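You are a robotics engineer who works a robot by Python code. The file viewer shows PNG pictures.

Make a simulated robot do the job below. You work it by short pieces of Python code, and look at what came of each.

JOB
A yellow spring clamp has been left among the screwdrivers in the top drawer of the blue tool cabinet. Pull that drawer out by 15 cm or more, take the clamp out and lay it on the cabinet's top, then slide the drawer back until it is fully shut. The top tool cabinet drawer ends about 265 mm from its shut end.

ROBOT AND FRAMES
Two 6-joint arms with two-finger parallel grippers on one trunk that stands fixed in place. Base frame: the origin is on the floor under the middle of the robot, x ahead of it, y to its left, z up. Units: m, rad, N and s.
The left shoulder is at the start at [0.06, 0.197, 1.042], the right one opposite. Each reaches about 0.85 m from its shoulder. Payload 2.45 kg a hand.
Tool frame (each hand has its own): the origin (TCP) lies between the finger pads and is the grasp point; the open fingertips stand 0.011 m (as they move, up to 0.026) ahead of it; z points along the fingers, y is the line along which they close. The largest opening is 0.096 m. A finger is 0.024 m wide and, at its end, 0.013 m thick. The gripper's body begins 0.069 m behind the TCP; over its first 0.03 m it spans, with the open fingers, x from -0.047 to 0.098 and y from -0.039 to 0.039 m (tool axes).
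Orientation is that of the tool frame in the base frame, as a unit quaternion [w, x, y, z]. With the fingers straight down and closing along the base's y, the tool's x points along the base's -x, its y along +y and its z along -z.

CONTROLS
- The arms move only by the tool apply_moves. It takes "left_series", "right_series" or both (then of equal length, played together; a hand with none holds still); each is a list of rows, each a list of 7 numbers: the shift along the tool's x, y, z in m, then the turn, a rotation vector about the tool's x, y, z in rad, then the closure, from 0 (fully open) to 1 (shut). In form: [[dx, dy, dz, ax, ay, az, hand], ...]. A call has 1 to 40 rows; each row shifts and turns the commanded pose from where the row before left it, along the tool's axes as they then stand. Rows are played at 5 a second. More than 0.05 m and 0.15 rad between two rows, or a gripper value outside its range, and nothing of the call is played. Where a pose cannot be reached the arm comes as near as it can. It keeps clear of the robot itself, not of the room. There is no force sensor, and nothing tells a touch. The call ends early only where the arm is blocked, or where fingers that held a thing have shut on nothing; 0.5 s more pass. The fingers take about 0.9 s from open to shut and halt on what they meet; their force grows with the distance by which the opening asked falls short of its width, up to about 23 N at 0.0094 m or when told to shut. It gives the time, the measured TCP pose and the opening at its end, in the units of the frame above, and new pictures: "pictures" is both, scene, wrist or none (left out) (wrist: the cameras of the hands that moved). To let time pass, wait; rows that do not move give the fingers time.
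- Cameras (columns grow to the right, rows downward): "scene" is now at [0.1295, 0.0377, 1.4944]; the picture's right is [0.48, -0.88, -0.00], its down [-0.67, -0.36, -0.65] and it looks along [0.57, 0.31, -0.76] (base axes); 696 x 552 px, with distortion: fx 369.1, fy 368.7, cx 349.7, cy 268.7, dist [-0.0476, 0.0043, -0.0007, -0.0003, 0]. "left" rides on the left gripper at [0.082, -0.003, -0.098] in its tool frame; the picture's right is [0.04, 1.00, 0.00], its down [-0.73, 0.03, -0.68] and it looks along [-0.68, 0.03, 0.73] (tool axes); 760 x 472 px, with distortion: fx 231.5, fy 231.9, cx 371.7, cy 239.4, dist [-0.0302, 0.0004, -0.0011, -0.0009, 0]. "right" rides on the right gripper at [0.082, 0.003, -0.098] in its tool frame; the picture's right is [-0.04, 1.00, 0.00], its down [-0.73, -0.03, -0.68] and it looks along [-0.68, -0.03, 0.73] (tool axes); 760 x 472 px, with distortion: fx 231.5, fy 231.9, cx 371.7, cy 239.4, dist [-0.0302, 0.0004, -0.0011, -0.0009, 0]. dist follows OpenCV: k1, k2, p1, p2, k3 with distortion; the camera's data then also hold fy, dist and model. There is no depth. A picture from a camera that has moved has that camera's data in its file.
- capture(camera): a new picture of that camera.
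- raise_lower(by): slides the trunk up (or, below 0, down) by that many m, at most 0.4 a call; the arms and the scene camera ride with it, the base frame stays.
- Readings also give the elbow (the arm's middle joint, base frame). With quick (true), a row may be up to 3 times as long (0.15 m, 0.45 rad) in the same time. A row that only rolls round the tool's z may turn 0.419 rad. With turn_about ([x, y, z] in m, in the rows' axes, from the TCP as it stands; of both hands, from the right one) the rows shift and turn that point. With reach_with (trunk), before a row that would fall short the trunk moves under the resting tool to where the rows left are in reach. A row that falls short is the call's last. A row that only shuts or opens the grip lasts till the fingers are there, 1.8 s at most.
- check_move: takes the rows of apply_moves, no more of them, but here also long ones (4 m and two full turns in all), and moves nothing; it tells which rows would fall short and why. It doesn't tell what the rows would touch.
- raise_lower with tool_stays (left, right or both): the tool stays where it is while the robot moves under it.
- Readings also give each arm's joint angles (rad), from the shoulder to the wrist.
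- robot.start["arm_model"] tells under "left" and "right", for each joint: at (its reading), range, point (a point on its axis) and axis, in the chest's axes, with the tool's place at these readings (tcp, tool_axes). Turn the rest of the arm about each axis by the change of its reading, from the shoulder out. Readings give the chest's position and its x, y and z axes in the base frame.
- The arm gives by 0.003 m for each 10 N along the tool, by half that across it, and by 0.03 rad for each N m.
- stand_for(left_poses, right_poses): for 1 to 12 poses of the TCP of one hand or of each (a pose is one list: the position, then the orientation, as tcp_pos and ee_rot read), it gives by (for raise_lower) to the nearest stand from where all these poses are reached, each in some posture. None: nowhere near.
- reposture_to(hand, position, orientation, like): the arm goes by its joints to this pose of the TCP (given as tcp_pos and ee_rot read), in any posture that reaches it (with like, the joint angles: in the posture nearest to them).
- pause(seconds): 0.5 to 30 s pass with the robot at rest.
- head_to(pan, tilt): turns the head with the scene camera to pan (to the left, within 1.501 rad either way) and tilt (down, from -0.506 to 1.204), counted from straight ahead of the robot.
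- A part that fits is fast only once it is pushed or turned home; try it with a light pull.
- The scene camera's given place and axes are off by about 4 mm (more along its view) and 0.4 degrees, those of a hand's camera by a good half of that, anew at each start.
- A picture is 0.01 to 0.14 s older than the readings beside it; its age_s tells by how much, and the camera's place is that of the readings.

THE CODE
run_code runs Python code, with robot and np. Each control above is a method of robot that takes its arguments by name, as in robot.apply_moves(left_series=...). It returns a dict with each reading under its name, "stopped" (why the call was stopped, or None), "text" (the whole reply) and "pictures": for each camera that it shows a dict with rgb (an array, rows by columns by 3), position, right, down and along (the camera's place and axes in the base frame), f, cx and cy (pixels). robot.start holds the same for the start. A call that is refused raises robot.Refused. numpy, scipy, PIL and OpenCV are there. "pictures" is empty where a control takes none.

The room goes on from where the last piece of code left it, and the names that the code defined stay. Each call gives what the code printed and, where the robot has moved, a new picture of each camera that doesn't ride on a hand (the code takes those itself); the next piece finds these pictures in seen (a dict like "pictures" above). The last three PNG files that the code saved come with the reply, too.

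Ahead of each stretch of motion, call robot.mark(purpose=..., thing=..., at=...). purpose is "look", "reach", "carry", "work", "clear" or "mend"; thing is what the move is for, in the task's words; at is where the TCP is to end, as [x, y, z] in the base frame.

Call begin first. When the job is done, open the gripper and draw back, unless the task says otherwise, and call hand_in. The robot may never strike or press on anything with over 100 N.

Request:
begin()

```text
The code runs in /workdir/runs/start0.
clock: 0.0
left_tcp_pos: [0.3528, 0.4552, 1.1729]
left_ee_rot: [0.0, 0.0, 1.0, 0.0]
left_width: 0.096
left_joint angles: [0.394, 0.017, 0.0, 1.374, -0.323, 1.609, -0.429]
left_elbow: [0.1005, 0.3268, 1.3501]
right_tcp_pos: [0.4285, -0.2911, 1.2626]
right_ee_rot: [0.0, 0.0, 1.0, 0.0]
right_width: 0.0962
right_joint angles: [-0.173, 0.257, 0.0, 0.951, -0.375, 1.97, 0.031]
right_elbow: [0.1777, -0.2856, 1.3439]
trunk travel left (down, up): [-0.517, 0.073]
chest position: [0.0009, -0.0004, 1.0414]
chest axes: [[1.0, 0.0, -0.0004], [0.0, 1.0, 0.0], [0.0004, 0.0, 1.0]]
head pan, tilt: [0.501, 0.862]
at 0 s; pictures: scene
```

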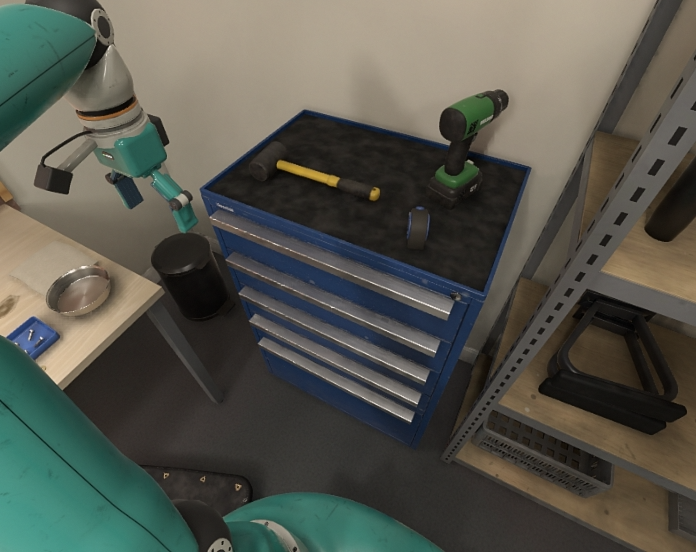

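```python
from PIL import Image
import cv2
s=robot.start
print(s.keys())
print(s['text'])
print(s['arm_model'])
P={}
for c in ['scene','left','right']:
    r=robot.capture(camera=c)
    p=r['pictures'][c]; P[c]=p
    print({k:v for k,v in p.items() if k!='rgb'})
    im=Image.fromarray(p['rgb']); im.resize((im.width*2,im.height*2),Image.LANCZOS).save(c+'0.png')
```

```text
dict_keys(['stopped', 'text', 'clock', 'left_tcp_pos', 'left_ee_rot', 'left_width', 'left_joint angles', 'left_elbow', 'right_tcp_pos', 'right_ee_rot', 'right_width', 'right_joint angles', 'right_elbow', 'trunk travel left (down, up)', 'chest position', 'chest axes', 'head pan, tilt', 'pictures', 'arm_model'])
clock: 0.0
left_tcp_pos: [0.3528, 0.4552, 1.1729]
left_ee_rot: [0.0, 0.0, 1.0, 0.0]
left_width: 0.096
left_joint angles: [0.394, 0.017, 0.0, 1.374, -0.323, 1.609, -0.429]
left_elbow: [0.1005, 0.3268, 1.3501]
right_tcp_pos: [0.4285, -0.2911, 1.2626]
right_ee_rot: [0.0, 0.0, 1.0, 0.0]
right_width: 0.0962
right_joint angles: [-0.173, 0.257, 0.0, 0.951, -0.375, 1.97, 0.031]
right_elbow: [0.1777, -0.2856, 1.3439]
trunk travel left (down, up): [-0.517, 0.073]
chest position: [0.0009, -0.0004, 1.0414]
chest axes: [[1.0, 0.0, -0.0004], [0.0, 1.0, 0.0], [0.0004, 0.0, 1.0]]
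head pan, tilt: [0.501, 0.862]
{'left': {'at': [0.39427, 0.01798, 0.0, 1.37323, -0.32236, 1.60902, -0.4297], 'range': [[-2.25147, 2.25147], [-1.46608, 2.05949], [0.0, 0.0], [0.03491, 2.56563], [-2.86234, 2.86234], [-2.00713, 2.00713], [-3.00197, 3.00197]], 'point': [[0.0596, 0.143, -0.147], [0.0596, 0.1972, 0.0015], [0.0612, 0.2323, 0.0956], [0.0977, 0.3267, 0.3099], [0.1748, 0.3744, 0.3471], [0.351, 0.4551, 0.3546], [0.351, 0.4551, 0.2846]], 'axis': [[-0.0004, 0.3429, 0.9394], [-0.3841, 0.8673, -0.3167], [0.0, 0.0, 0.0], [-0.3841, 0.8673, -0.3167], [-0.9084, -0.4163, -0.0386], [-0.4167, 0.9091, -0.0001], [-0.0004, 0.0, 1.0]], 'slides': [False, False, False, False, False, False, False], 'tcp': [0.351, 0.4552, 0.133], 'tool_axes': [[-1.0, -0.0001, -0.0004], [-0.0001, 1.0, 0.0], [0.0004, 0.0, -1.0]]}, 'right': {'at': [-0.17296, 0.25569, 0.0, 0.9519, -0.37542, 1.97013, 0.03176], 'range': [[-2.25147, 2.25147], [-1.46608, 2.05949], [0.0, 0.0], [0.03491, 2.56563], [-2.86234, 2.86234], [-2.00713, 2.00713], [-3.00197, 3.00197]], 'point': [[0.0596, -0.143, -0.147], [0.0596, -0.1972, 0.0015], [0.0845, -0.2264, 0.0943], [0.1767, -0.286, 0.3044], [0.2483, -0.2967, 0.3704], [0.4268, -0.291, 0.4459], [0.4269, -0.291, 0.3759]], 'axis': [[0.0004, 0.3429, -0.9394], [-0.1722, 0.9254, 0.3377], [0.0, 0.0, 0.0], [-0.1722, 0.9254, 0.3377], [0.9207, 0.0292, 0.3893], [-0.0317, 0.9995, 0.0], [0.0005, 0.0, -1.0]], 'slides': [False, False, False, False, False, False, False], 'tcp': [0.4269, -0.291, 0.2243], 'tool_axes': [[-1.0, 0.0001, -0.0005], [0.0001, 1.0, 0.0], [0.0005, 0.0, -1.0]]}}
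{'position': array([0.1295, 0.0377, 1.4944]), 'right': array([ 4.798e-01, -8.774e-01, -2.000e-04]), 'down': array([-0.6661, -0.3641, -0.651 ]), 'along': array([ 0.5711,  0.3125, -0.7591]), 'f': 369.1, 'cx': 349.7, 'cy': 268.7, 'fy': 368.7, 'dist': array([-0.0476,  0.0043, -0.0007, -0.0003,  0.    ]), 'model': 'radial', 'age_s': 0.023}
{'position': array([0.2681, 0.4531, 1.2692]), 'right': array([-3.970e-02,  9.992e-01, -4.000e-04]), 'down': array([0.7321, 0.0293, 0.6806]), 'along': array([ 0.6801,  0.0268, -0.7327]), 'f': 231.5, 'cx': 371.7, 'cy': 239.4, 'fy': 231.9, 'dist': array([-0.0302,  0.0004, -0.0011, -0.0009,  0.    ]), 'model': 'radial', 'age_s': 0.037}
{'position': array([ 0.3467, -0.2868,  1.3594]), 'right': array([3.940e-02, 9.992e-01, 8.000e-04]), 'down': array([ 0.7343, -0.0295,  0.6782]), 'along': array([ 0.6778, -0.0261, -0.7349]), 'f': 231.5, 'cx': 371.7, 'cy': 239.4, 'fy': 231.9, 'dist': array([-0.0302,  0.0004, -0.0011, -0.0009,  0.    ]), 'model': 'radial', 'age_s': 0.032}
at 0 s; pictures: scene0.png, left0.png, right0.png
```

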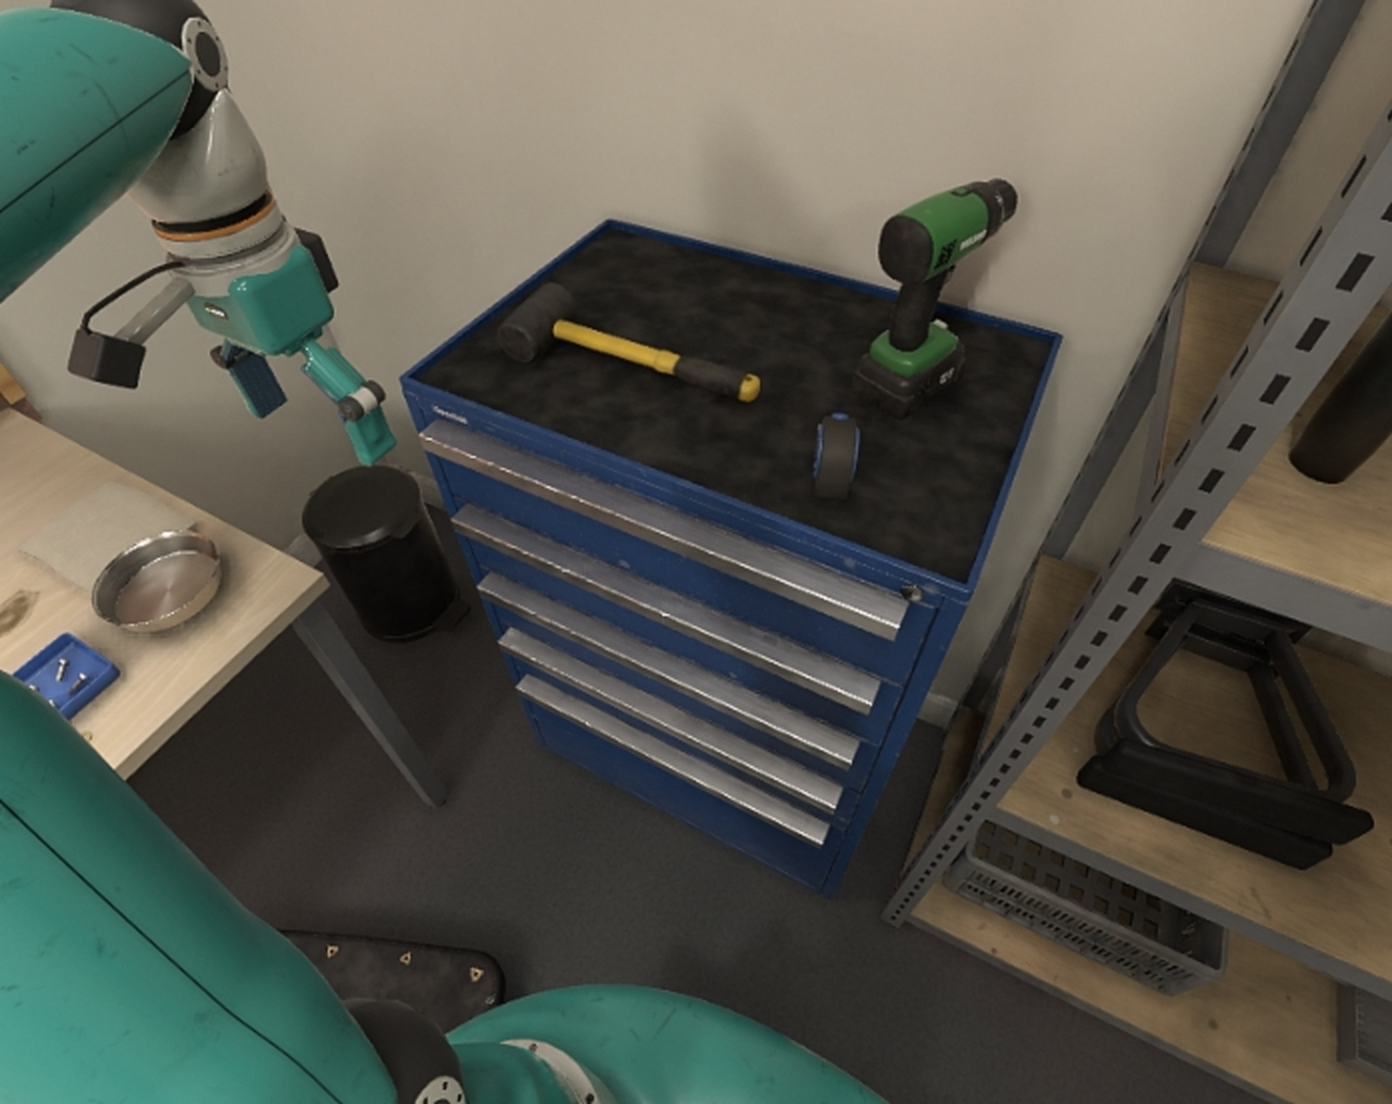

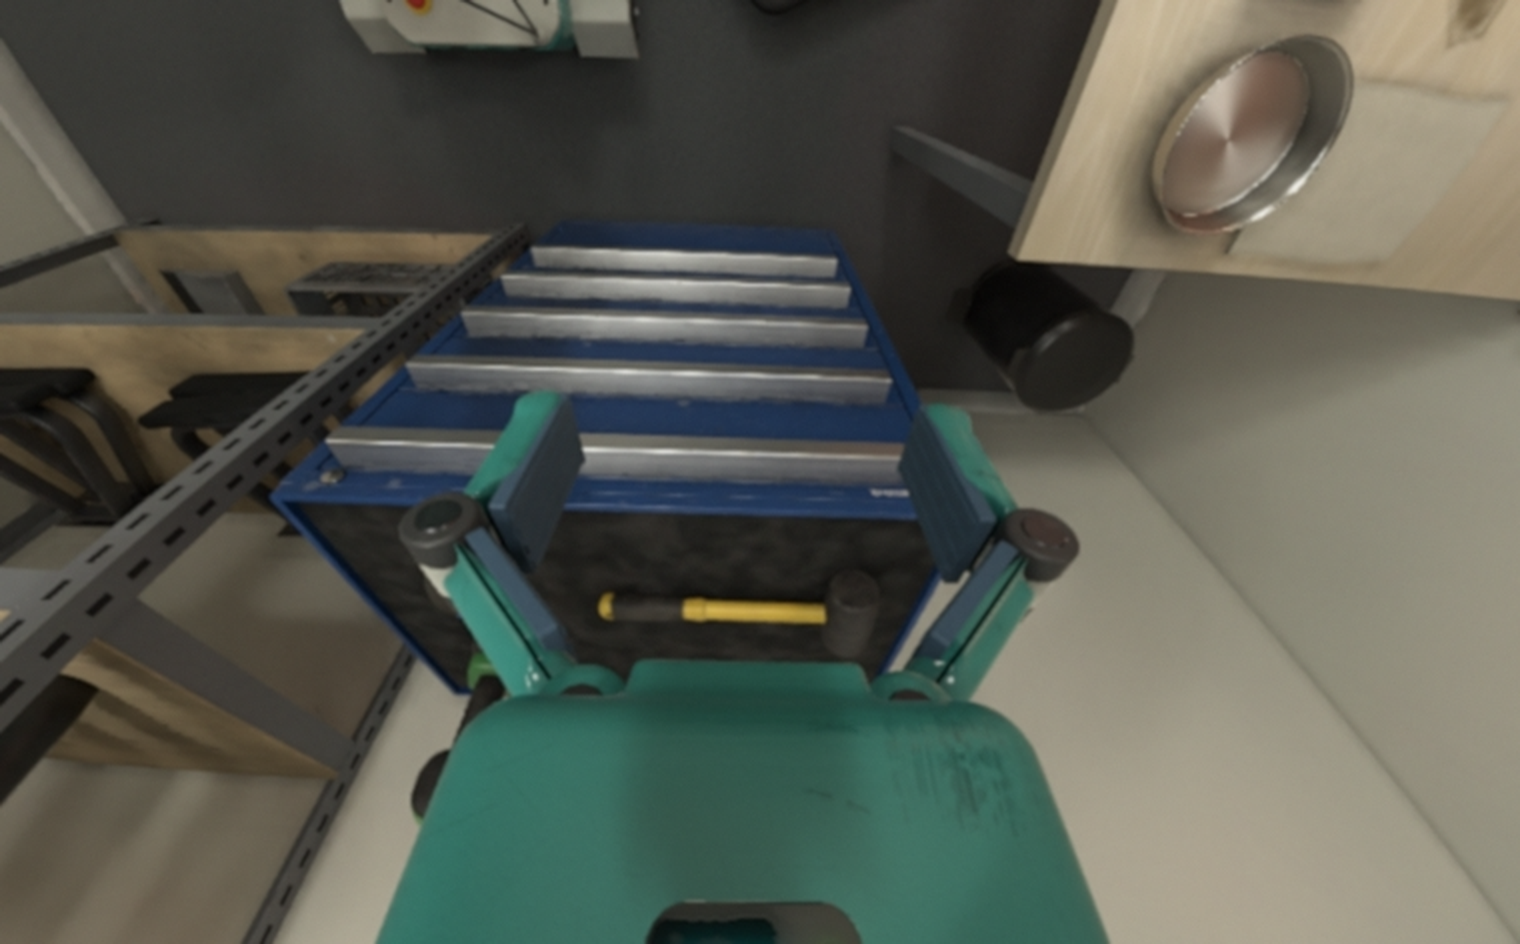

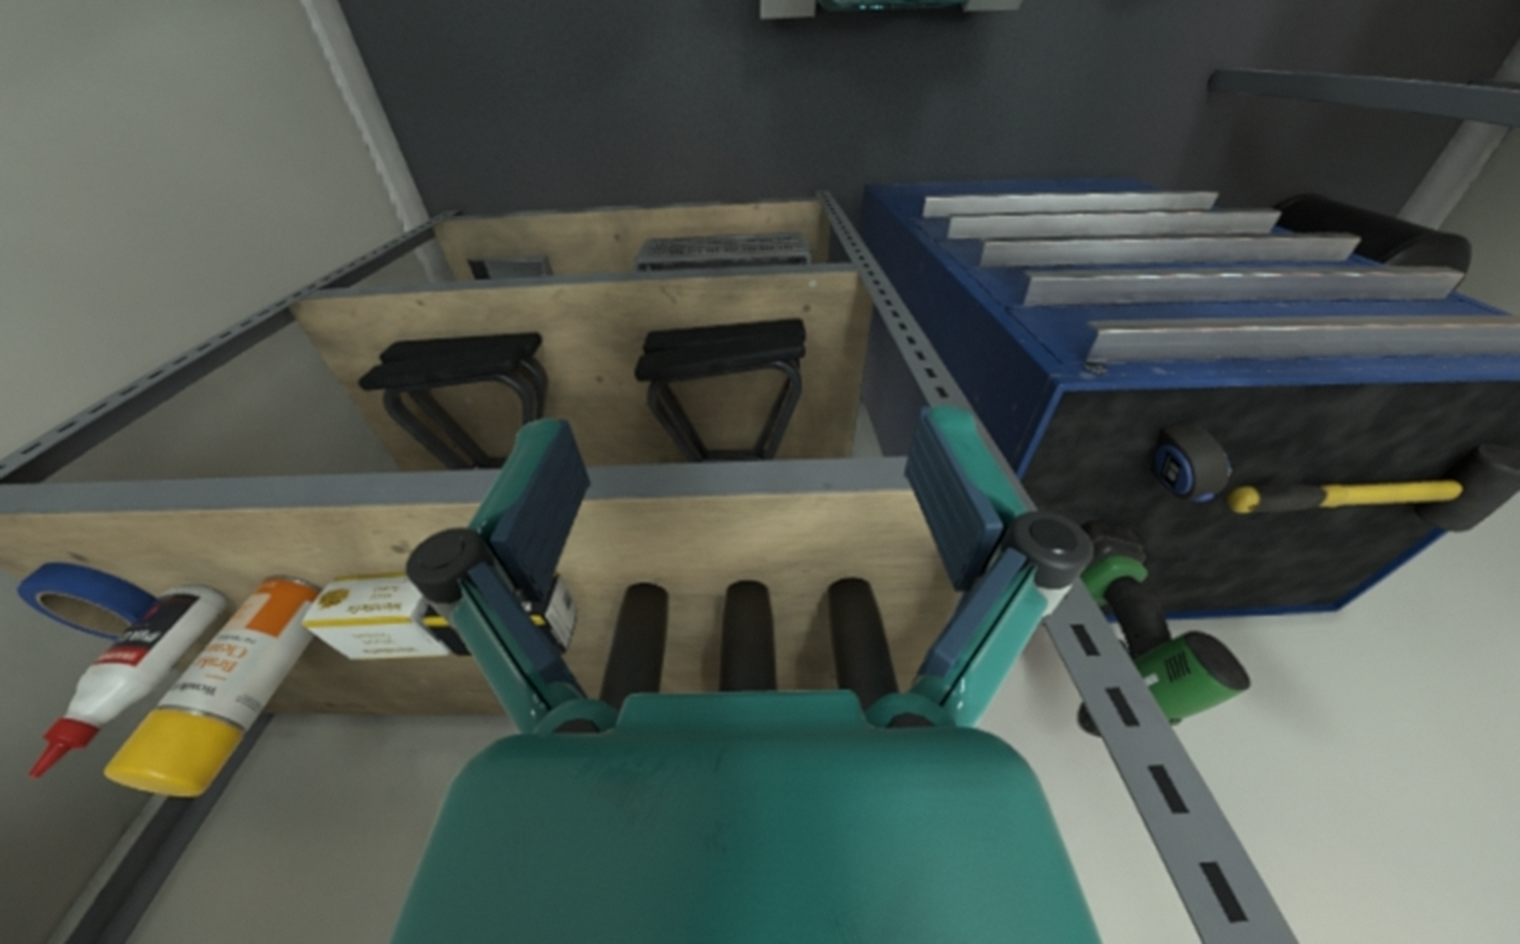

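```python
from scipy.spatial.transform import Rotation as R
def Kof(p): return np.array([[p['f'],0,p['cx']],[0,p.get('fy',p['f']),p['cy']],[0,0,1.]])
def Rof(p):
    M=np.array([p['right'],p['down'],p['along']]).T
    u,_,vt=np.linalg.svd(M); return u@vt
def ray(p,uv):
    n=cv2.undistortPointsIter(np.array([[uv]],float),Kof(p),np.array(p['dist']),None,None,(3,100,1e-9))[0,0]
    d=Rof(p)@np.array([n[0],n[1],1]); return np.array(p['position']),d/np.linalg.norm(d)
def proj(p,X):
    X=np.atleast_2d(np.array(X,float)); c=(X-p['position'])@Rof(p)
    return cv2.projectPoints(c,np.zeros(3),np.zeros(3),Kof(p),np.array(p['dist']))[0][:,0]
def tri(obs):
    A=np.zeros((3,3));b=np.zeros(3);rs=[ray(p,uv) for p,uv in obs]
    for o,d in rs:
        M=np.eye(3)-np.outer(d,d);A+=M;b+=M@o
    X=np.linalg.solve(A,b)
    return X.round(4),[round(float(np.linalg.norm(np.cross(X-o,d))),4) for o,d in rs]
def onplane(p,uv,ax,val):
    o,d=ray(p,uv); return (o+d*(val-o[ax])/d[ax]).round(4)
from PIL import ImageDraw
def crop(p,box,k,name,pts=None,grid=True,gain=1):
    im=Image.fromarray(np.clip(255*(p['rgb']/255.)**(1/gain),0,255).astype(np.uint8)).crop(box); im=im.resize((im.width*k,im.height*k),Image.BICUBIC)
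    d=ImageDraw.Draw(im)
    st=10 if k>=6 else 20 if k>=4 else 50
    if grid:
        for u in range((box[0]//st+1)*st,box[2],st):
            x=(u-box[0]+.5)*k; d.line([x,0,x,8],fill='red'); d.text((x-8,9),str(u),fill='red')
        for v in range((box[1]//st+1)*st,box[3],st):
            y=(v-box[1]+.5)*k; d.line([0,y,8,y],fill='red'); d.text((10,y-5),str(v),fill='red')
    if pts is not None:
        for u,v in pts:
            x=(u-box[0]+.5)*k;y=(v-box[1]+.5)*k; d.ellipse([x-3,y-3,x+3,y+3],outline='magenta')
    im.save(name)
S,L,Rr=P['scene'],P['left'],P['right']
h=lambda u,v:(u/2-.25,v/2-.25)
print('top front right',tri([(S,h(973,592)),(L,h(273,497)),(Rr,h(1056,382))]))
print('top back right',tri([(S,h(1061,335)),(L,h(457,693))]))
print('top back left',tri([(S,h(609,220)),(Rr,h(1340,609))]))
print('handle right front top',tri([(S,h(896,627)),(L,h(328,440)),(Rr,h(1097,333))]))
print('handle right back top',tri([(S,h(908,602)),(L,h(345,468)),(Rr,h(1088,362))]))
print('handle right front bottom',tri([(S,h(893,640)),(L,h(337,427)),(Rr,h(1089,322))]))
print('mallet end',tri([(S,h(750,387)),(L,h(606,606)),(Rr,h(1243,499))]))
crop(S,(400,260,510,370),10,'a.png')
crop(Rr,(490,110,600,210),10,'b.png')
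crop(S,(180,170,290,280),10,'c.png')
```

```text
top front right (array([0.5925, 0.0114, 0.9639]), [0.0022, 0.001, 0.0013])
top back right (array([1.0425, 0.0178, 0.9647]), [0.0001, 0.0001])
top back left (array([1.0386, 0.6918, 0.9643]), [0.0087, 0.0087])
handle right front top (array([0.5571, 0.0608, 0.922 ]), [0.0043, 0.0018, 0.0059])
handle right back top (array([0.588 , 0.0618, 0.9261]), [0.0054, 0.0002, 0.0055])
handle right front bottom (array([0.5538, 0.06  , 0.905 ]), [0.0041, 0.0014, 0.0054])
mallet end (array([0.7543, 0.3107, 0.9727]), [0.0052, 0.0014, 0.0055])
at 0 s; pictures: a.png, b.png, c.png
```

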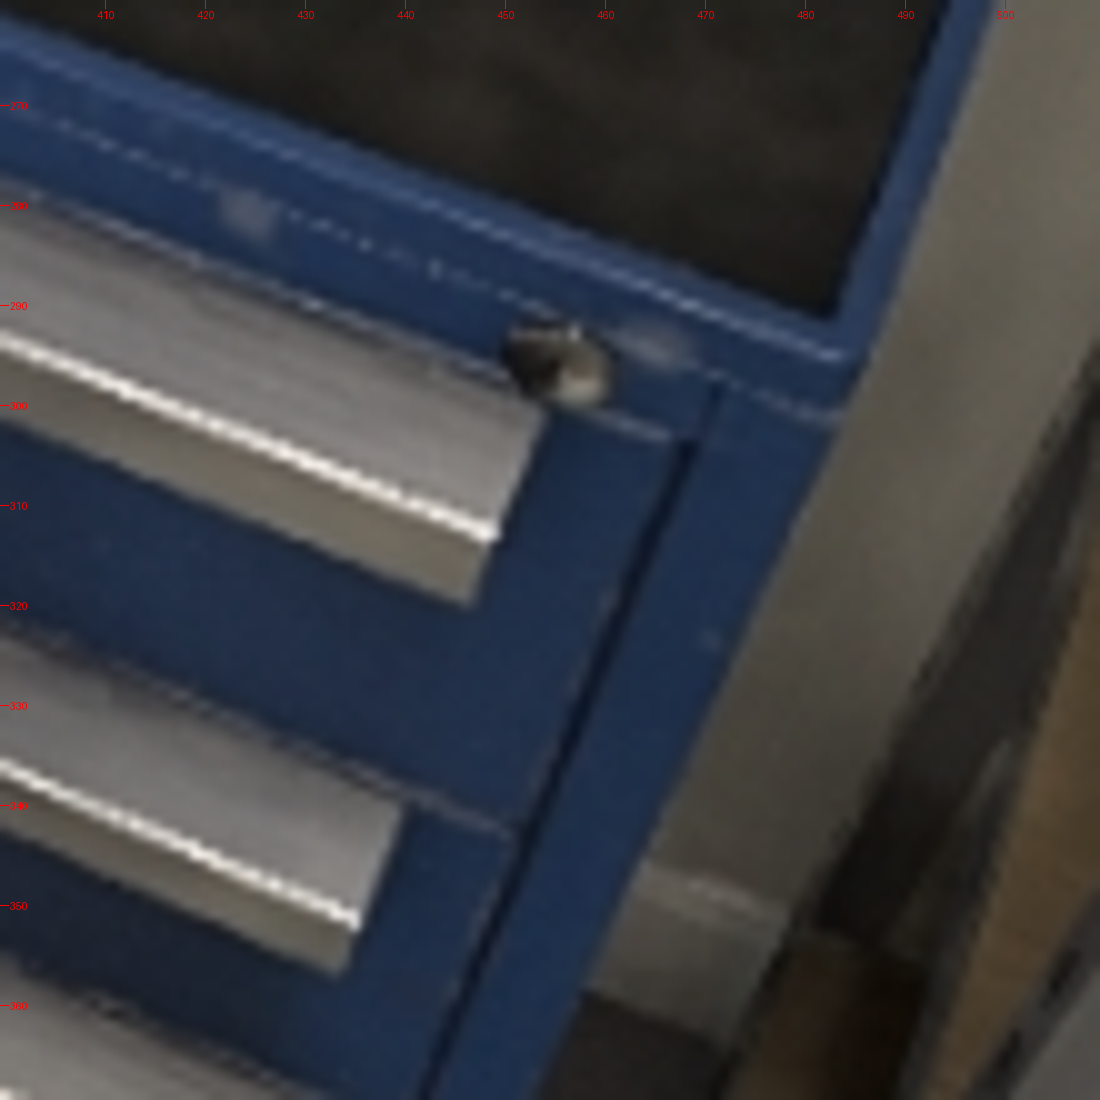

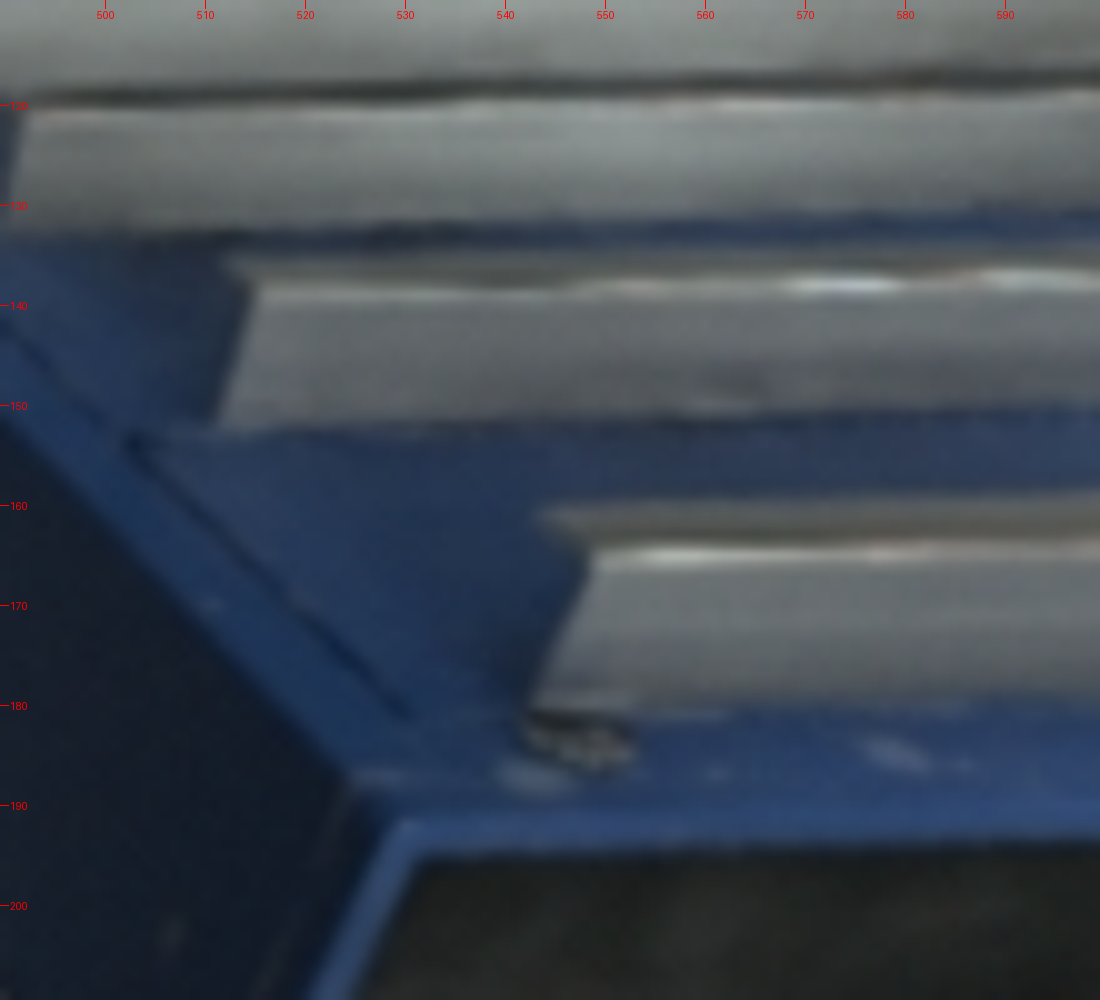

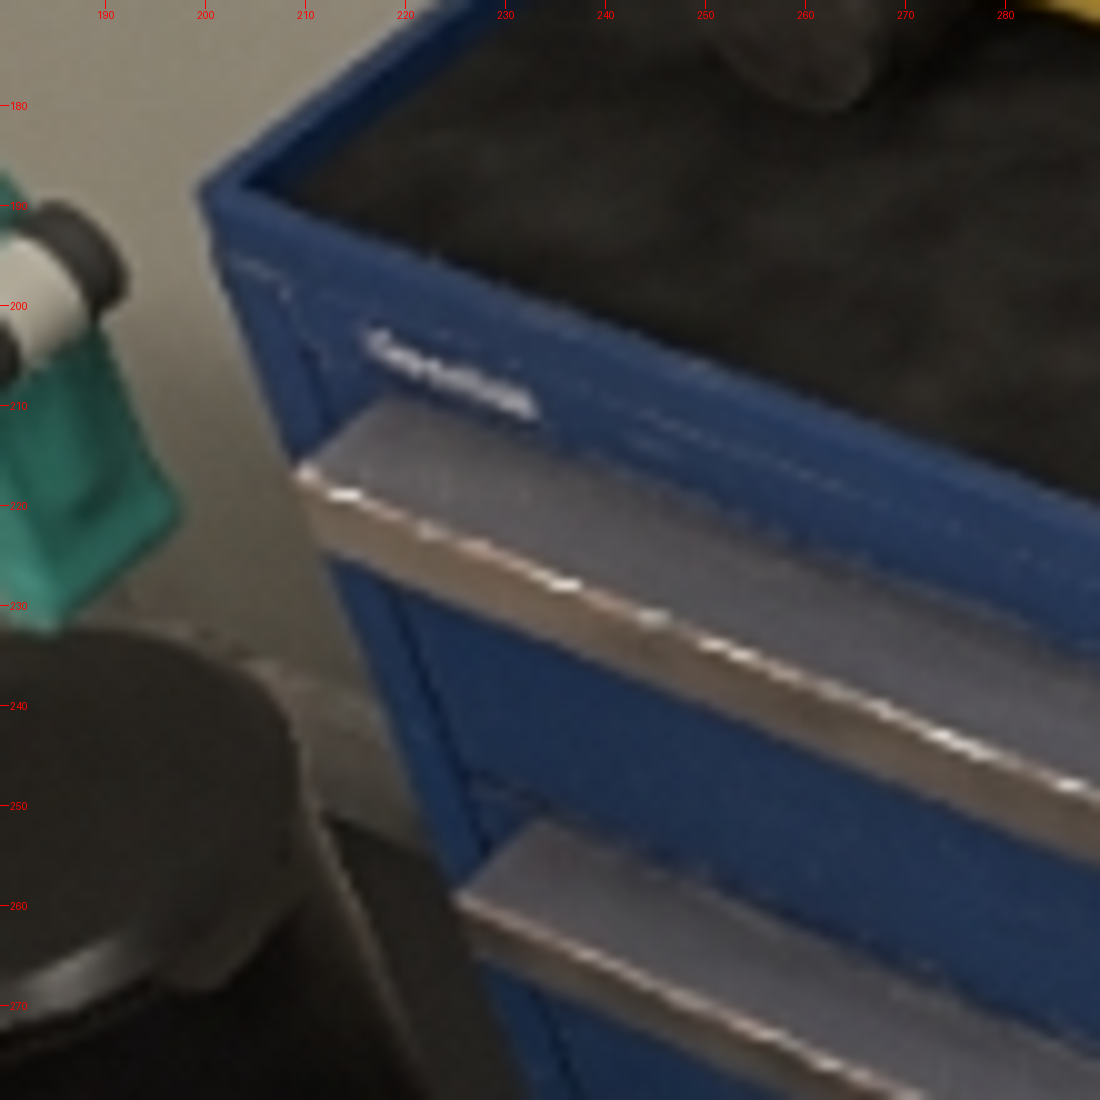

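```python
crop(L,(125,165,235,265),10,'a.png')
crop(L,(380,100,490,270),6,'b.png')
crop(Rr,(560,80,760,200),6,'c.png')
for nm,uv in dict(FL=(199.5,188.5),FR=(485.5,295.5),BR=(530.5,167),BL=(304,110)).items(): print(nm,onplane(S,uv,2,.964))
for nm,uv in dict(hl=(209,216.5),hr=(449,313.5),hlb=(218,208.7),hrb=(454,300)).items(): print(nm,onplane(S,uv,2,.922))
```

```text
FL [0.5773 0.6858 0.964 ]
FR [0.5897 0.0118 0.964 ]
BR [1.0451 0.0174 0.964 ]
BL [1.0205 0.6835 0.964 ]
hl [0.5434 0.6402 0.922 ]
hr [0.5523 0.0588 0.922 ]
hlb [0.575  0.6407 0.922 ]
hrb [0.5865 0.0604 0.922 ]
at 0 s; pictures: a.png, b.png, c.png
```

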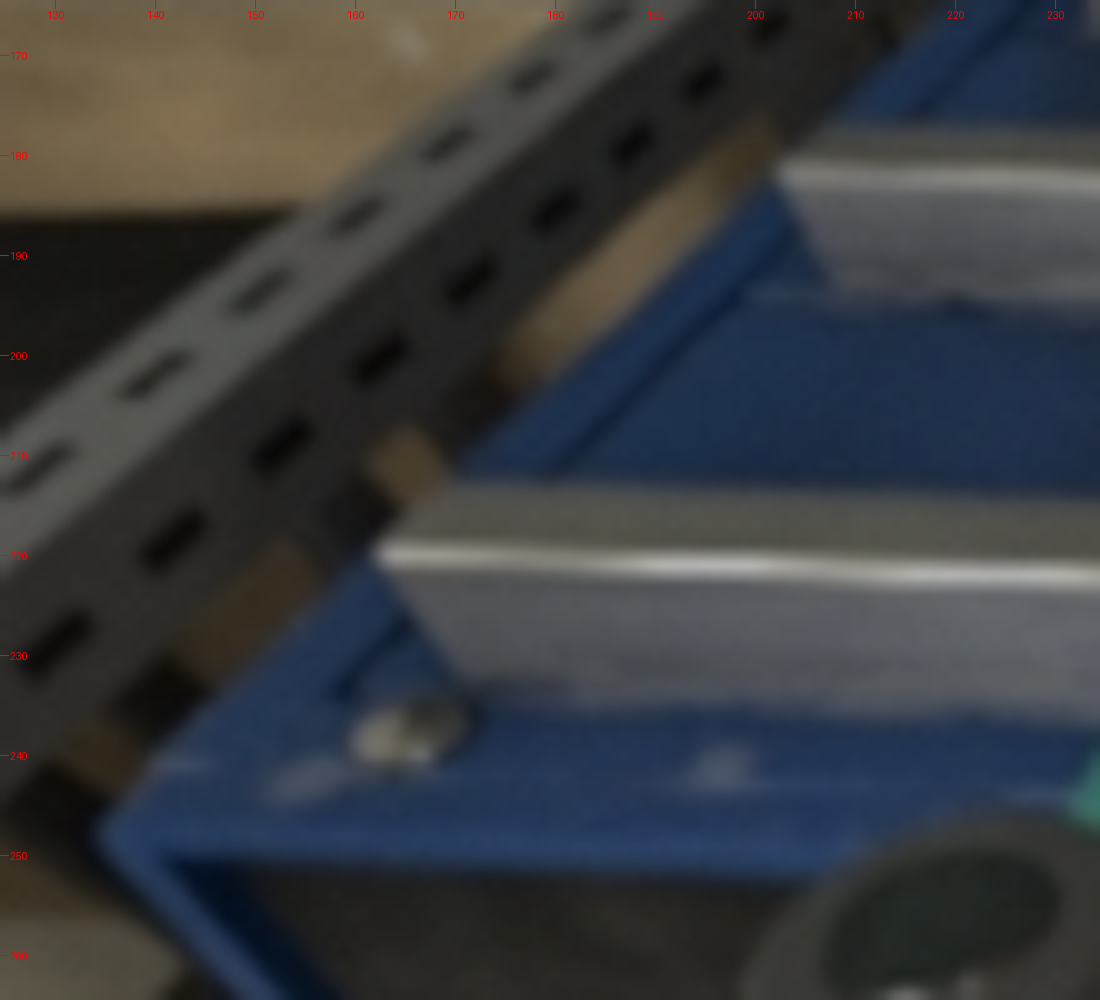

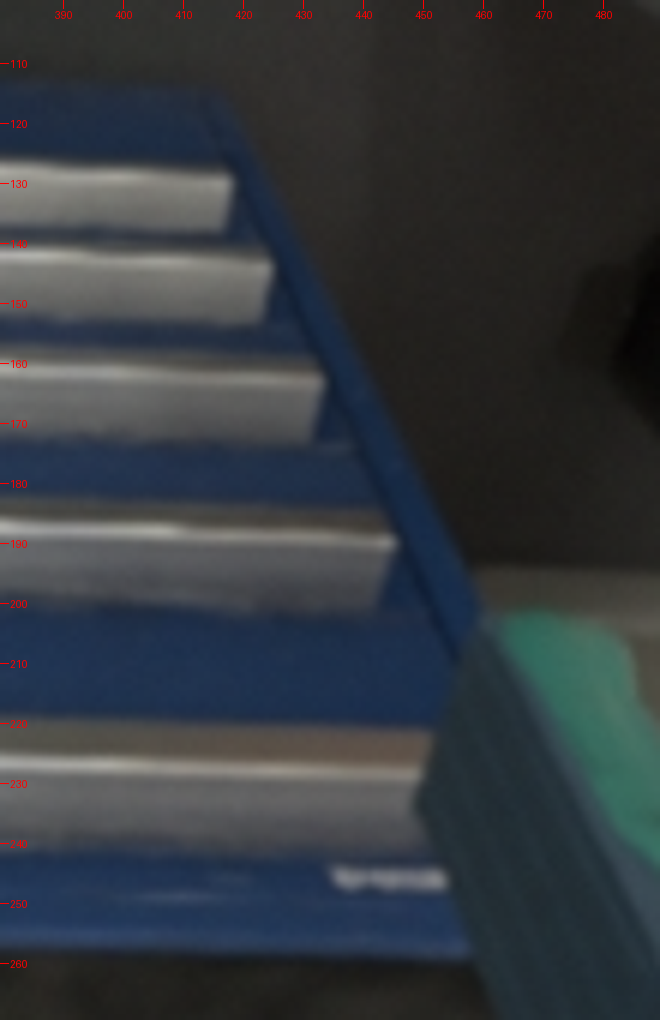

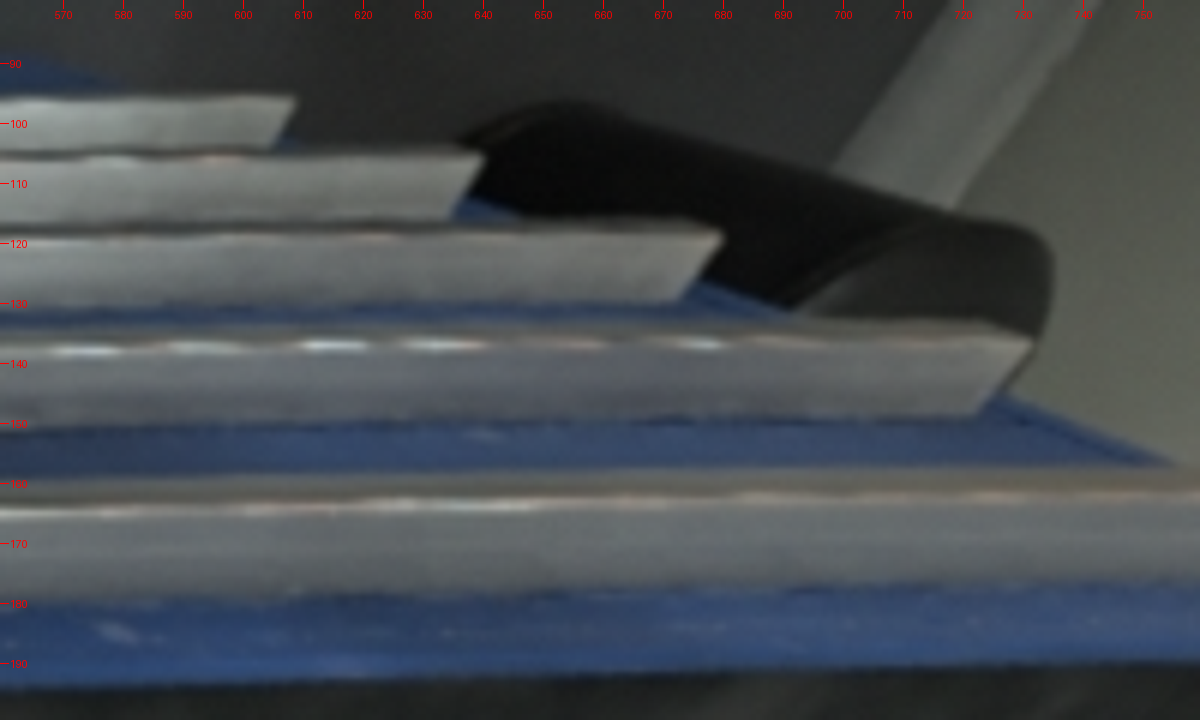

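```python
from scipy.optimize import least_squares
def corr(p,e):
    q=dict(p); M=Rof(p); M2=M@R.from_rotvec(e[3:]).as_matrix()
    q['position']=np.array(p['position'])+M@e[:3]; q['right'],q['down'],q['along']=M2.T; return q
g0=dict(x0=.59,y0=.35,yaw=0,W=.34,D=.45,zt=.964,hw=.29,hd=.035,hh=.02,z1=.922,z2=.8,z3=.65,z4=.5,z5=.35)
def mp(g,n):
    l={'FR':(0,-g['W'],g['zt']),'FL':(0,g['W'],g['zt']),'BR':(g['D'],-g['W'],g['zt']),'BL':(g['D'],g['W'],g['zt'])}.get(n)
    if l is None:
        z=g['z'+n[0]]; y=g['hw']*(1 if n[1]=='l' else -1)
        l={'t':(-g['hd'],y,z),'b':(0,y,z),'u':(-g['hd'],y,z-g['hh'])}[n[2]]
    return R.from_rotvec([0,0,g['yaw']]).apply(l)+[g['x0'],g['y0'],0]
OBS=[('scene',S,{'FL':(199.5,188.5),'FR':(486,295.5),'BR':(531,167),'BL':(304,109.5),'1lt':(209,216.5),'1rt':(449,313.5),'1lb':(218,208.7),'1rb':(454.3,300),'1ru':(446.5,320.5),'1lu':(211.5,224.5),'2lt':(225,259.5),'2lb':(233,251),'2rt':(435.5,351.7),'2rb':(440,340.3),'2ru':(433.5,357.3)}),
('left',L,{'FR':(134.5,247.5),'1rt':(162,219.7),'1rb':(171,233),'1ru':(169,212.3),'2rt':(202,181.7),'2rb':(208.5,194),'2lt':(445.5,189.5),'2lb':(442,201.5),'3lt':(433.5,162.3),'3lb':(431,173),'4lt':(425,143),'4lb':(423,153),'5lt':(418.3,128.7),'BR':(228,346.5)}),
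('right',Rr,{'FR':(529,191.3),'1rt':(548.7,165),'1ru':(542.5,160.3),'1rb':(542.3,180.5),'2rt':(515,138.5),'2rb':(511,152.3),'2lt':(732,136.3),'2lb':(722,148.7),'3lt':(680.5,118.3),'3lb':(672.5,129.7),'4lt':(640.5,105.3),'4lb':(634.5,115.7),'5lt':(609,95.5),'BL':(670,305)})]
keys=list(g0)
def fit(OBS):
    def res(v):
        g=dict(zip(keys,v)); E=dict(zip(['scene','left','right'],v[len(keys):].reshape(3,6)));r=[]
        for c,p,o in OBS:
            q=corr(p,E[c])
            r+=list((proj(q,[mp(g,n) for n in o])-np.array(list(o.values()))).ravel()/.6)
        for c,k in [('scene',1),('left',.6),('right',.6)]:
            r+=list(E[c]/(k*np.array([.003,.003,.005,.005,.005,.005])))
        return np.array(r)
    so=least_squares(res,np.r_[list(g0.values()),np.zeros(18)])
    sd=np.sqrt(np.diag(np.linalg.inv(so.jac.T@so.jac)))
    g=dict(zip(keys,so.x));E=dict(zip(['scene','left','right'],so.x[len(keys):].reshape(3,6)))
    print({k:(round(g[k],4),round(s_,4)) for k,s_ in zip(keys,sd)});print({k:v.round(4) for k,v in E.items()},np.sqrt(np.mean(so.fun**2)),abs(so.fun).max())
    return g,E
g,E=fit(OBS)
Sc,Lc,Rc=corr(S,E['scene']),corr(L,E['left']),corr(Rr,E['right'])
print('table corner',tri([(Sc,h(323,573)),(Lc,h(1016,258))]))
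print('post foot',onplane(Sc,h(893,922),2,0))
print('tape',tri([(Sc,h(838,450)),(Rc,h(1195,465))]))
print('drill head',tri([(Sc,h(897,250)),(Rc,h(1222,660))]))
print('mallet head',tri([(Sc,h(537,322)),(Lc,h(852,612))]))
```

```text
{'x0': (np.float64(0.5877), np.float64(0.0024)), 'y0': (np.float64(0.3514), np.float64(0.0022)), 'yaw': (np.float64(0.0054), np.float64(0.0022)), 'W': (np.float64(0.3387), np.float64(0.0016)), 'D': (np.float64(0.457), np.float64(0.0026)), 'zt': (np.float64(0.9682), np.float64(0.0027)), 'hw': (np.float64(0.2916), np.float64(0.0014)), 'hd': (np.float64(0.0339), np.float64(0.0005)), 'hh': (np.float64(0.0237), np.float64(0.001)), 'z1': (np.float64(0.9261), np.float64(0.0027)), 'z2': (np.float64(0.7788), np.float64(0.0033)), 'z3': (np.float64(0.6314), np.float64(0.0042)), 'z4': (np.float64(0.484), np.float64(0.005)), 'z5': (np.float64(0.3349), np.float64(0.0062))}
{'scene': array([ 0.0021,  0.0006,  0.0018,  0.0092, -0.    ,  0.0071]), 'left': array([ 0.0005,  0.0003, -0.0001, -0.0023, -0.0003, -0.002 ]), 'right': array([ 0.0002, -0.0003, -0.0012,  0.004 , -0.0009, -0.0023])} 0.5918758944747986 1.8455409833248844
table corner (array([0.4161, 0.7521, 0.7492]), [0.0004, 0.0004])
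post foot [ 0.6068 -0.1081  0.    ]
tape (array([0.6721, 0.1764, 1.0018]), [0.0006, 0.0006])
drill head (array([0.8099, 0.1892, 1.147 ]), [0.0015, 0.0015])
mallet head (array([0.7401, 0.5981, 0.9832]), [0.0001, 0.0001])
at 0 s; pictures: none, as the robot has not moved
```

```python
from scipy.spatial.transform import Slerp, RotationSpline
AM=s['arm_model']
def FK(hand,q,chest=np.array([0.0009,-0.0004,1.0414])):
    m=AM[hand]; Rm=np.eye(3); t=np.zeros(3); pts=[]
    for i in range(7):
        p=np.array(m['point'][i]); a=np.array(m['axis'][i]); pts.append(Rm@p+t+chest)
        Ri=R.from_rotvec(a*(q[i]-m['at'][i])).as_matrix()
        t=t+Rm@(p-Ri@p); Rm=Rm@Ri
    return Rm@np.array(m['tcp'])+t+chest, Rm@np.array(m['tool_axes']).T, np.array(pts)
def IK(hand,pos,rot,q0,chest=np.array([0.0009,-0.0004,1.0414])):
    idx=[0,1,3,4,5,6]; rg=np.array(AM[hand]['range'])[idx]
    def f(v):
        q=np.zeros(7);q[idx]=v;p,M,_=FK(hand,q,chest)
        return np.r_[p-pos,.3*(R.from_matrix(M)*rot.inv()).as_rotvec()]
    so=least_squares(f,np.clip(np.array(q0)[idx],rg[:,0]+1e-4,rg[:,1]-1e-4),bounds=(rg[:,0],rg[:,1]))
    q=np.zeros(7);q[idx]=so.x;return q,np.linalg.norm(so.fun)
def Q(q): return R.from_quat([q[1],q[2],q[3],q[0]])
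def wq(r): x=r.as_quat(); return [x[3],x[0],x[1],x[2]]
def ori(z,y):
    z=np.array(z,float);z/=np.linalg.norm(z);y=np.array(y,float);y-=z*(y@z);y/=np.linalg.norm(y)
    return R.from_matrix(np.array([np.cross(y,z),y,z]).T)
def torows(p0,r0,poses):
    rows=[]
    for p,r,c in poses:
        rows.append([*map(float,r0.inv().apply(np.array(p)-p0)),*map(float,(r0.inv()*r).as_rotvec()),float(c)]);p0,r0=np.array(p),r
    return rows
def line(p0,r0,p1,r1,c0,c1,n):
    sl=Slerp([0,1],R.concatenate([r0,r1]))
    return [(np.array(p0)+(np.array(p1)-p0)*t,sl(t),c0+(c1-c0)*t) for t in np.linspace(0,1,n+1)[1:]]
np.set_printoptions(precision=4,suppress=True,linewidth=160)
p0=np.array(s['left_tcp_pos']);r0=Q(s['left_ee_rot'])
for sg in (1,-1):
  for y,yaw in [(.35,0),(.40,-.3),(.45,0),(.45,-.3),(.52,0),(.58,0)]:
    rg_=ori([np.cos(yaw),np.sin(yaw),0],[0,0,sg])
    ps=line(p0,r0,[.49,y,.914],rg_,0,0,16)+line([.49,y,.914],rg_,[.557,y,.914],rg_,0,0,2)+line([.557,y,.914],rg_,[.327,y,.914],rg_,0,0,6)
    q=s['left_joint angles'];out=[];me=0
    for i,(p,r,c) in enumerate(ps):
        q,e=IK('left',p,r,q);me=max(me,e)
        if i in(17,23): out.append((q.round(2),round(e,3),FK('left',q)[2][3].round(2)))
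    print(sg,y,yaw,round(me,3),*out,sep=' ')
    print('   ',robot.check_move(left_series=torows(p0,r0,ps))['text'])
```

```text
1 0.35 0 0.21 (array([ 0.12,  0.77,  0.  ,  2.34, -2.86,  1.54,  1.21]), np.float64(0.137), array([0.32, 0.3 , 1.24])) (array([ 0.2 ,  0.99,  0.  ,  2.57, -2.86,  2.01,  1.34]), np.float64(0.21), array([0.35, 0.31, 1.17]))
    left hand would fall short: row 10, 11, 12, 13, 14, 15, 16, 18, 20, 21, 22, 23, 24 (row 10: joint 3, 4 at its end (1 is at the shoulder); short by 0.005 m and 0.035 rad; the last pose is in reach with the trunk moved by -0.5 m; with reach_with the robot looks for a place from which the rows are in reach)
1 0.4 -0.3 0.0 (array([ 0.81,  0.77,  0.  ,  1.94, -1.17, -1.28, -1.51]), np.float64(0.0), array([0.24, 0.45, 1.18])) (array([ 1.39,  0.63,  0.  ,  2.37, -1.68, -1.48, -1.77]), np.float64(0.0), array([0.1 , 0.49, 1.2 ]))
    left hand would fall short: row 8, 9, 10, 11, 12, 13, 14, 15, 16, 17, 18 (row 8: the arm can't take that pose from this posture; short by 0.009 m and 0.07 rad; another posture of the arm reaches the last pose; with reach_with the robot looks for a place from which the rows are in reach)
1 0.45 0 0.241 (array([ 0.27,  0.65,  0.  ,  2.2 , -2.86,  1.24,  1.13]), np.float64(0.181), array([0.28, 0.34, 1.25])) (array([ 0.36,  0.9 ,  0.  ,  2.57, -2.86,  2.01,  1.35]), np.float64(0.241), array([0.33, 0.35, 1.18]))
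    left hand would fall short: row 8, 9, 10, 11, 12, 13, 14, 15, 16, 18 (row 8: the arm can't take that pose from this posture; short by 0.005 m and 0.035 rad; another posture of the arm reaches the last pose; with reach_with the robot looks for a place from which the rows are in reach)
1 0.45 -0.3 0.0 (array([ 0.88,  0.79,  0.  ,  1.78, -1.27, -1.27, -1.36]), np.float64(0.0), array([0.23, 0.46, 1.17])) (array([ 1.41,  0.63,  0.  ,  2.2 , -1.72, -1.51, -1.6 ]), np.float64(0.0), array([0.1 , 0.49, 1.2 ]))
    left hand would fall short: row 8, 9, 10, 11, 12, 13, 14, 15, 16, 17, 18 (row 8: the arm can't take that pose from this posture; short by 0.01 m and 0.07 rad; another posture of the arm reaches the last pose; with reach_with the robot looks for a place from which the rows are in reach)
1 0.52 0 0.267 (array([ 0.38,  0.59,  0.  ,  2.03, -2.86,  0.97,  1.05]), np.float64(0.206), array([0.26, 0.36, 1.26])) (array([ 0.46,  0.42,  0.  ,  2.57, -2.86,  1.36,  1.16]), np.float64(0.267), array([0.21, 0.37, 1.29]))
    left hand would fall short: row 8, 9, 10, 11, 12, 13, 14, 15, 16, 21, 22, 23, 24 (row 8: the arm can't take that pose from this posture; short by 0.006 m and 0.035 rad; another posture of the arm reaches the last pose; with reach_with the robot looks for a place from which the rows are in reach)
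1 0.58 0 0.209 (array([ 0.98,  1.38,  0.  ,  0.03,  1.25,  1.18, -3.  ]), np.float64(0.145), array([0.25, 0.47, 0.97])) (array([ 1.43,  1.36,  0.  ,  0.03,  1.44,  1.77, -3.  ]), np.float64(0.209), array([0.11, 0.52, 0.96]))
    left hand would fall short: row 8, 9, 10, 11, 12, 13, 14, 15, 16 (row 8: the arm can't take that pose from this posture; short by 0.004 m and 0.017 rad; another posture of the arm reaches the last pose; with reach_with the robot looks for a place from which the rows are in reach)
-1 0.35 0 0.035 (array([ 0.6 ,  0.79,  0.  ,  2.23,  2.54,  1.47, -1.85]), np.float64(0.0), array([0.28, 0.41, 1.19])) (array([ 1.35,  0.82,  0.  ,  2.57,  1.72,  1.63, -2.16]), np.float64(0.035), array([0.12, 0.51, 1.14]))
    left hand would fall short: row 22, 23, 24 (row 22: joint 3 at its end (1 is at the shoulder); short by 0.03 m and 0.0 rad; the last pose is in reach with the trunk moved by -0.5 m; with reach_with the robot looks for a place from which the rows are in reach)
-1 0.4 -0.3 0.0 (array([ 0.81,  0.77,  0.  ,  1.94,  1.97,  1.28, -1.51]), np.float64(0.0), array([0.24, 0.45, 1.18])) (array([ 1.39,  0.63,  0.  ,  2.37,  1.46,  1.48, -1.77]), np.float64(0.0), array([0.1 , 0.49, 1.2 ]))
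    every row is in reach
-1 0.45 0 0.0 (array([ 0.8 ,  0.76,  0.  ,  2.01,  2.31,  1.31, -1.65]), np.float64(0.0), array([0.24, 0.44, 1.18])) (array([ 1.41,  0.64,  0.  ,  2.43,  1.73,  1.56, -1.84]), np.float64(0.0), array([0.1 , 0.49, 1.2 ]))
    every row is in reach
-1 0.45 -0.3 0.0 (array([ 0.88,  0.79,  0.  ,  1.78,  1.87,  1.27, -1.36]), np.float64(0.0), array([0.23, 0.46, 1.17])) (array([ 1.41,  0.63,  0.  ,  2.2 ,  1.42,  1.51, -1.6 ]), np.float64(0.0), array([0.1 , 0.49, 1.2 ]))
    every row is in reach
-1 0.52 0 0.0 (array([ 0.9 ,  0.78,  0.  ,  1.8 ,  2.16,  1.23, -1.46]), np.float64(0.0), array([0.22, 0.46, 1.17])) (array([ 1.44,  0.63,  0.  ,  2.19,  1.69,  1.53, -1.6 ]), np.float64(0.0), array([0.09, 0.49, 1.2 ]))
    every row is in reach
-1 0.58 0 0.0 (array([ 0.97,  0.83,  0.  ,  1.58,  2.04,  1.19, -1.28]), np.float64(0.0), array([0.21, 0.48, 1.15])) (array([ 1.46,  0.67,  0.  ,  1.96,  1.67,  1.52, -1.41]), np.float64(0.0), array([0.09, 0.5 , 1.19]))
    every row is in reach
at 0 s; pictures: scene
```

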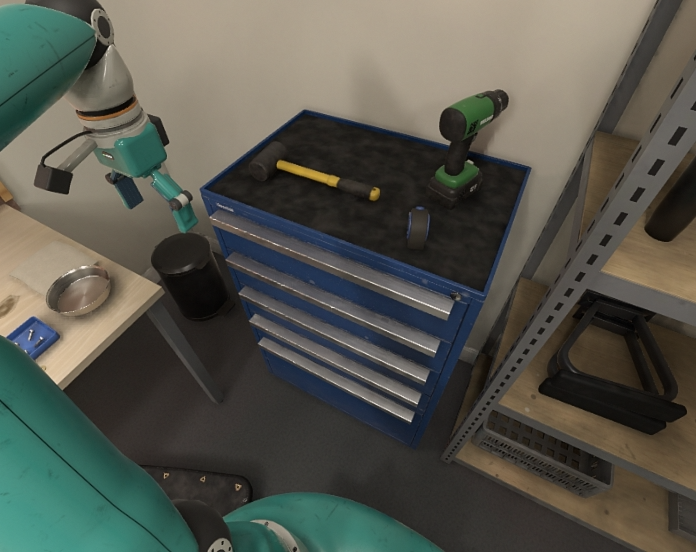

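```python
yaw=.005; ax=np.array([np.cos(yaw),np.sin(yaw),0]); RH=ori(ax,[0,0,-1]); YH=.50
pre=np.array([.49,YH,.914])
ps=line(p0,r0,pre,RH,0,0.3,16)
q=s['left_joint angles']
for p,r,c in ps:
    q,e=IK('left',p,r,q); print(p,q.round(2),round(e,4))
qpre=q
for x in (.557,.45,.33,.28):
    q,e=IK('left',np.array([x,YH,.914]),RH,q);print(x,q.round(2),round(e,4))
q0=np.array(s['left_joint angles'])
for t in np.linspace(0,1,11):
    p,M,_=FK('left',q0+(qpre-q0)*t);print(p,M[:,2])
print(robot.check_move(left_series=torows(p0,r0,ps+[([.557,YH,.914],RH,0),([.28,YH,.914],RH,0)]))['text'])
```

```text
[0.3614 0.458  1.1567] [ 0.47  0.02  0.    1.41 -0.21  1.51 -0.42] 0.0
[0.37   0.4608 1.1405] [ 0.55  0.02  0.    1.46 -0.09  1.42 -0.43] 0.0
[0.3785 0.4636 1.1244] [ 0.63  0.02  0.    1.51  0.03  1.32 -0.45] 0.0
[0.3871 0.4664 1.1082] [ 0.7   0.03  0.    1.57  0.16  1.23 -0.48] 0.0
[0.3957 0.4692 1.092 ] [ 0.76  0.04  0.    1.63  0.3   1.14 -0.53] 0.0
[0.4042 0.472  1.0758] [ 0.82  0.06  0.    1.69  0.45  1.07 -0.61] 0.0
[0.4128 0.4748 1.0596] [ 0.88  0.08  0.    1.76  0.62  1.   -0.7 ] 0.0
[0.4214 0.4776 1.0434] [ 0.92  0.12  0.    1.82  0.79  0.96 -0.81] 0.0
[0.43   0.4804 1.0273] [ 0.96  0.16  0.    1.87  0.98  0.93 -0.93] 0.0
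[0.4385 0.4832 1.0111] [ 0.99  0.21  0.    1.92  1.18  0.93 -1.07] 0.0
[0.4471 0.486  0.9949] [ 1.01  0.27  0.    1.97  1.37  0.95 -1.2 ] 0.0
[0.4557 0.4888 0.9787] [ 1.03  0.35  0.    2.    1.55  0.99 -1.32] 0.0
[0.4643 0.4916 0.9625] [ 1.04  0.43  0.    2.03  1.71  1.06 -1.42] 0.0
[0.4728 0.4944 0.9464] [ 1.03  0.52  0.    2.04  1.86  1.15 -1.5 ] 0.0
[0.4814 0.4972 0.9302] [ 1.02  0.61  0.    2.05  1.99  1.25 -1.55] 0.0
[0.49  0.5   0.914] [ 1.01  0.71  0.    2.03  2.1   1.36 -1.58] 0.0
0.557 [ 0.87  0.77  0.    1.86  2.21  1.25 -1.52] 0.0
0.45 [ 1.1   0.68  0.    2.11  2.02  1.41 -1.61] 0.0
0.33 [ 1.43  0.63  0.    2.26  1.72  1.53 -1.67] 0.0
0.28 [ 1.58  0.62  0.    2.27  1.57  1.57 -1.68] 0.0
[0.3516 0.4548 1.1746] [ 0.0004  0.0007 -1.    ]
[0.3709 0.4124 1.1325] [-0.0068 -0.2611 -0.9653]
[0.3884 0.3732 1.1031] [ 0.0128 -0.5054 -0.8628]
[0.4074 0.342  1.085 ] [ 0.0731 -0.7069 -0.7036]
[0.4295 0.3232 1.0747] [ 0.18   -0.8422 -0.5083]
[0.4543 0.3199 1.0672] [ 0.3291 -0.8941 -0.3038]
[0.4792 0.3333 1.0571] [ 0.5061 -0.8542 -0.1195]
[0.5002 0.3624 1.0393] [ 0.6883 -0.7252  0.018 ]
[0.5121 0.4039 1.0101] [ 0.8487 -0.5214  0.0886]
[0.51   0.4521 0.9681] [ 0.9601 -0.2673  0.082 ]
[0.49  0.5   0.914] [1.    0.005 0.   ]
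every row is in reach
at 0 s; pictures: scene
```

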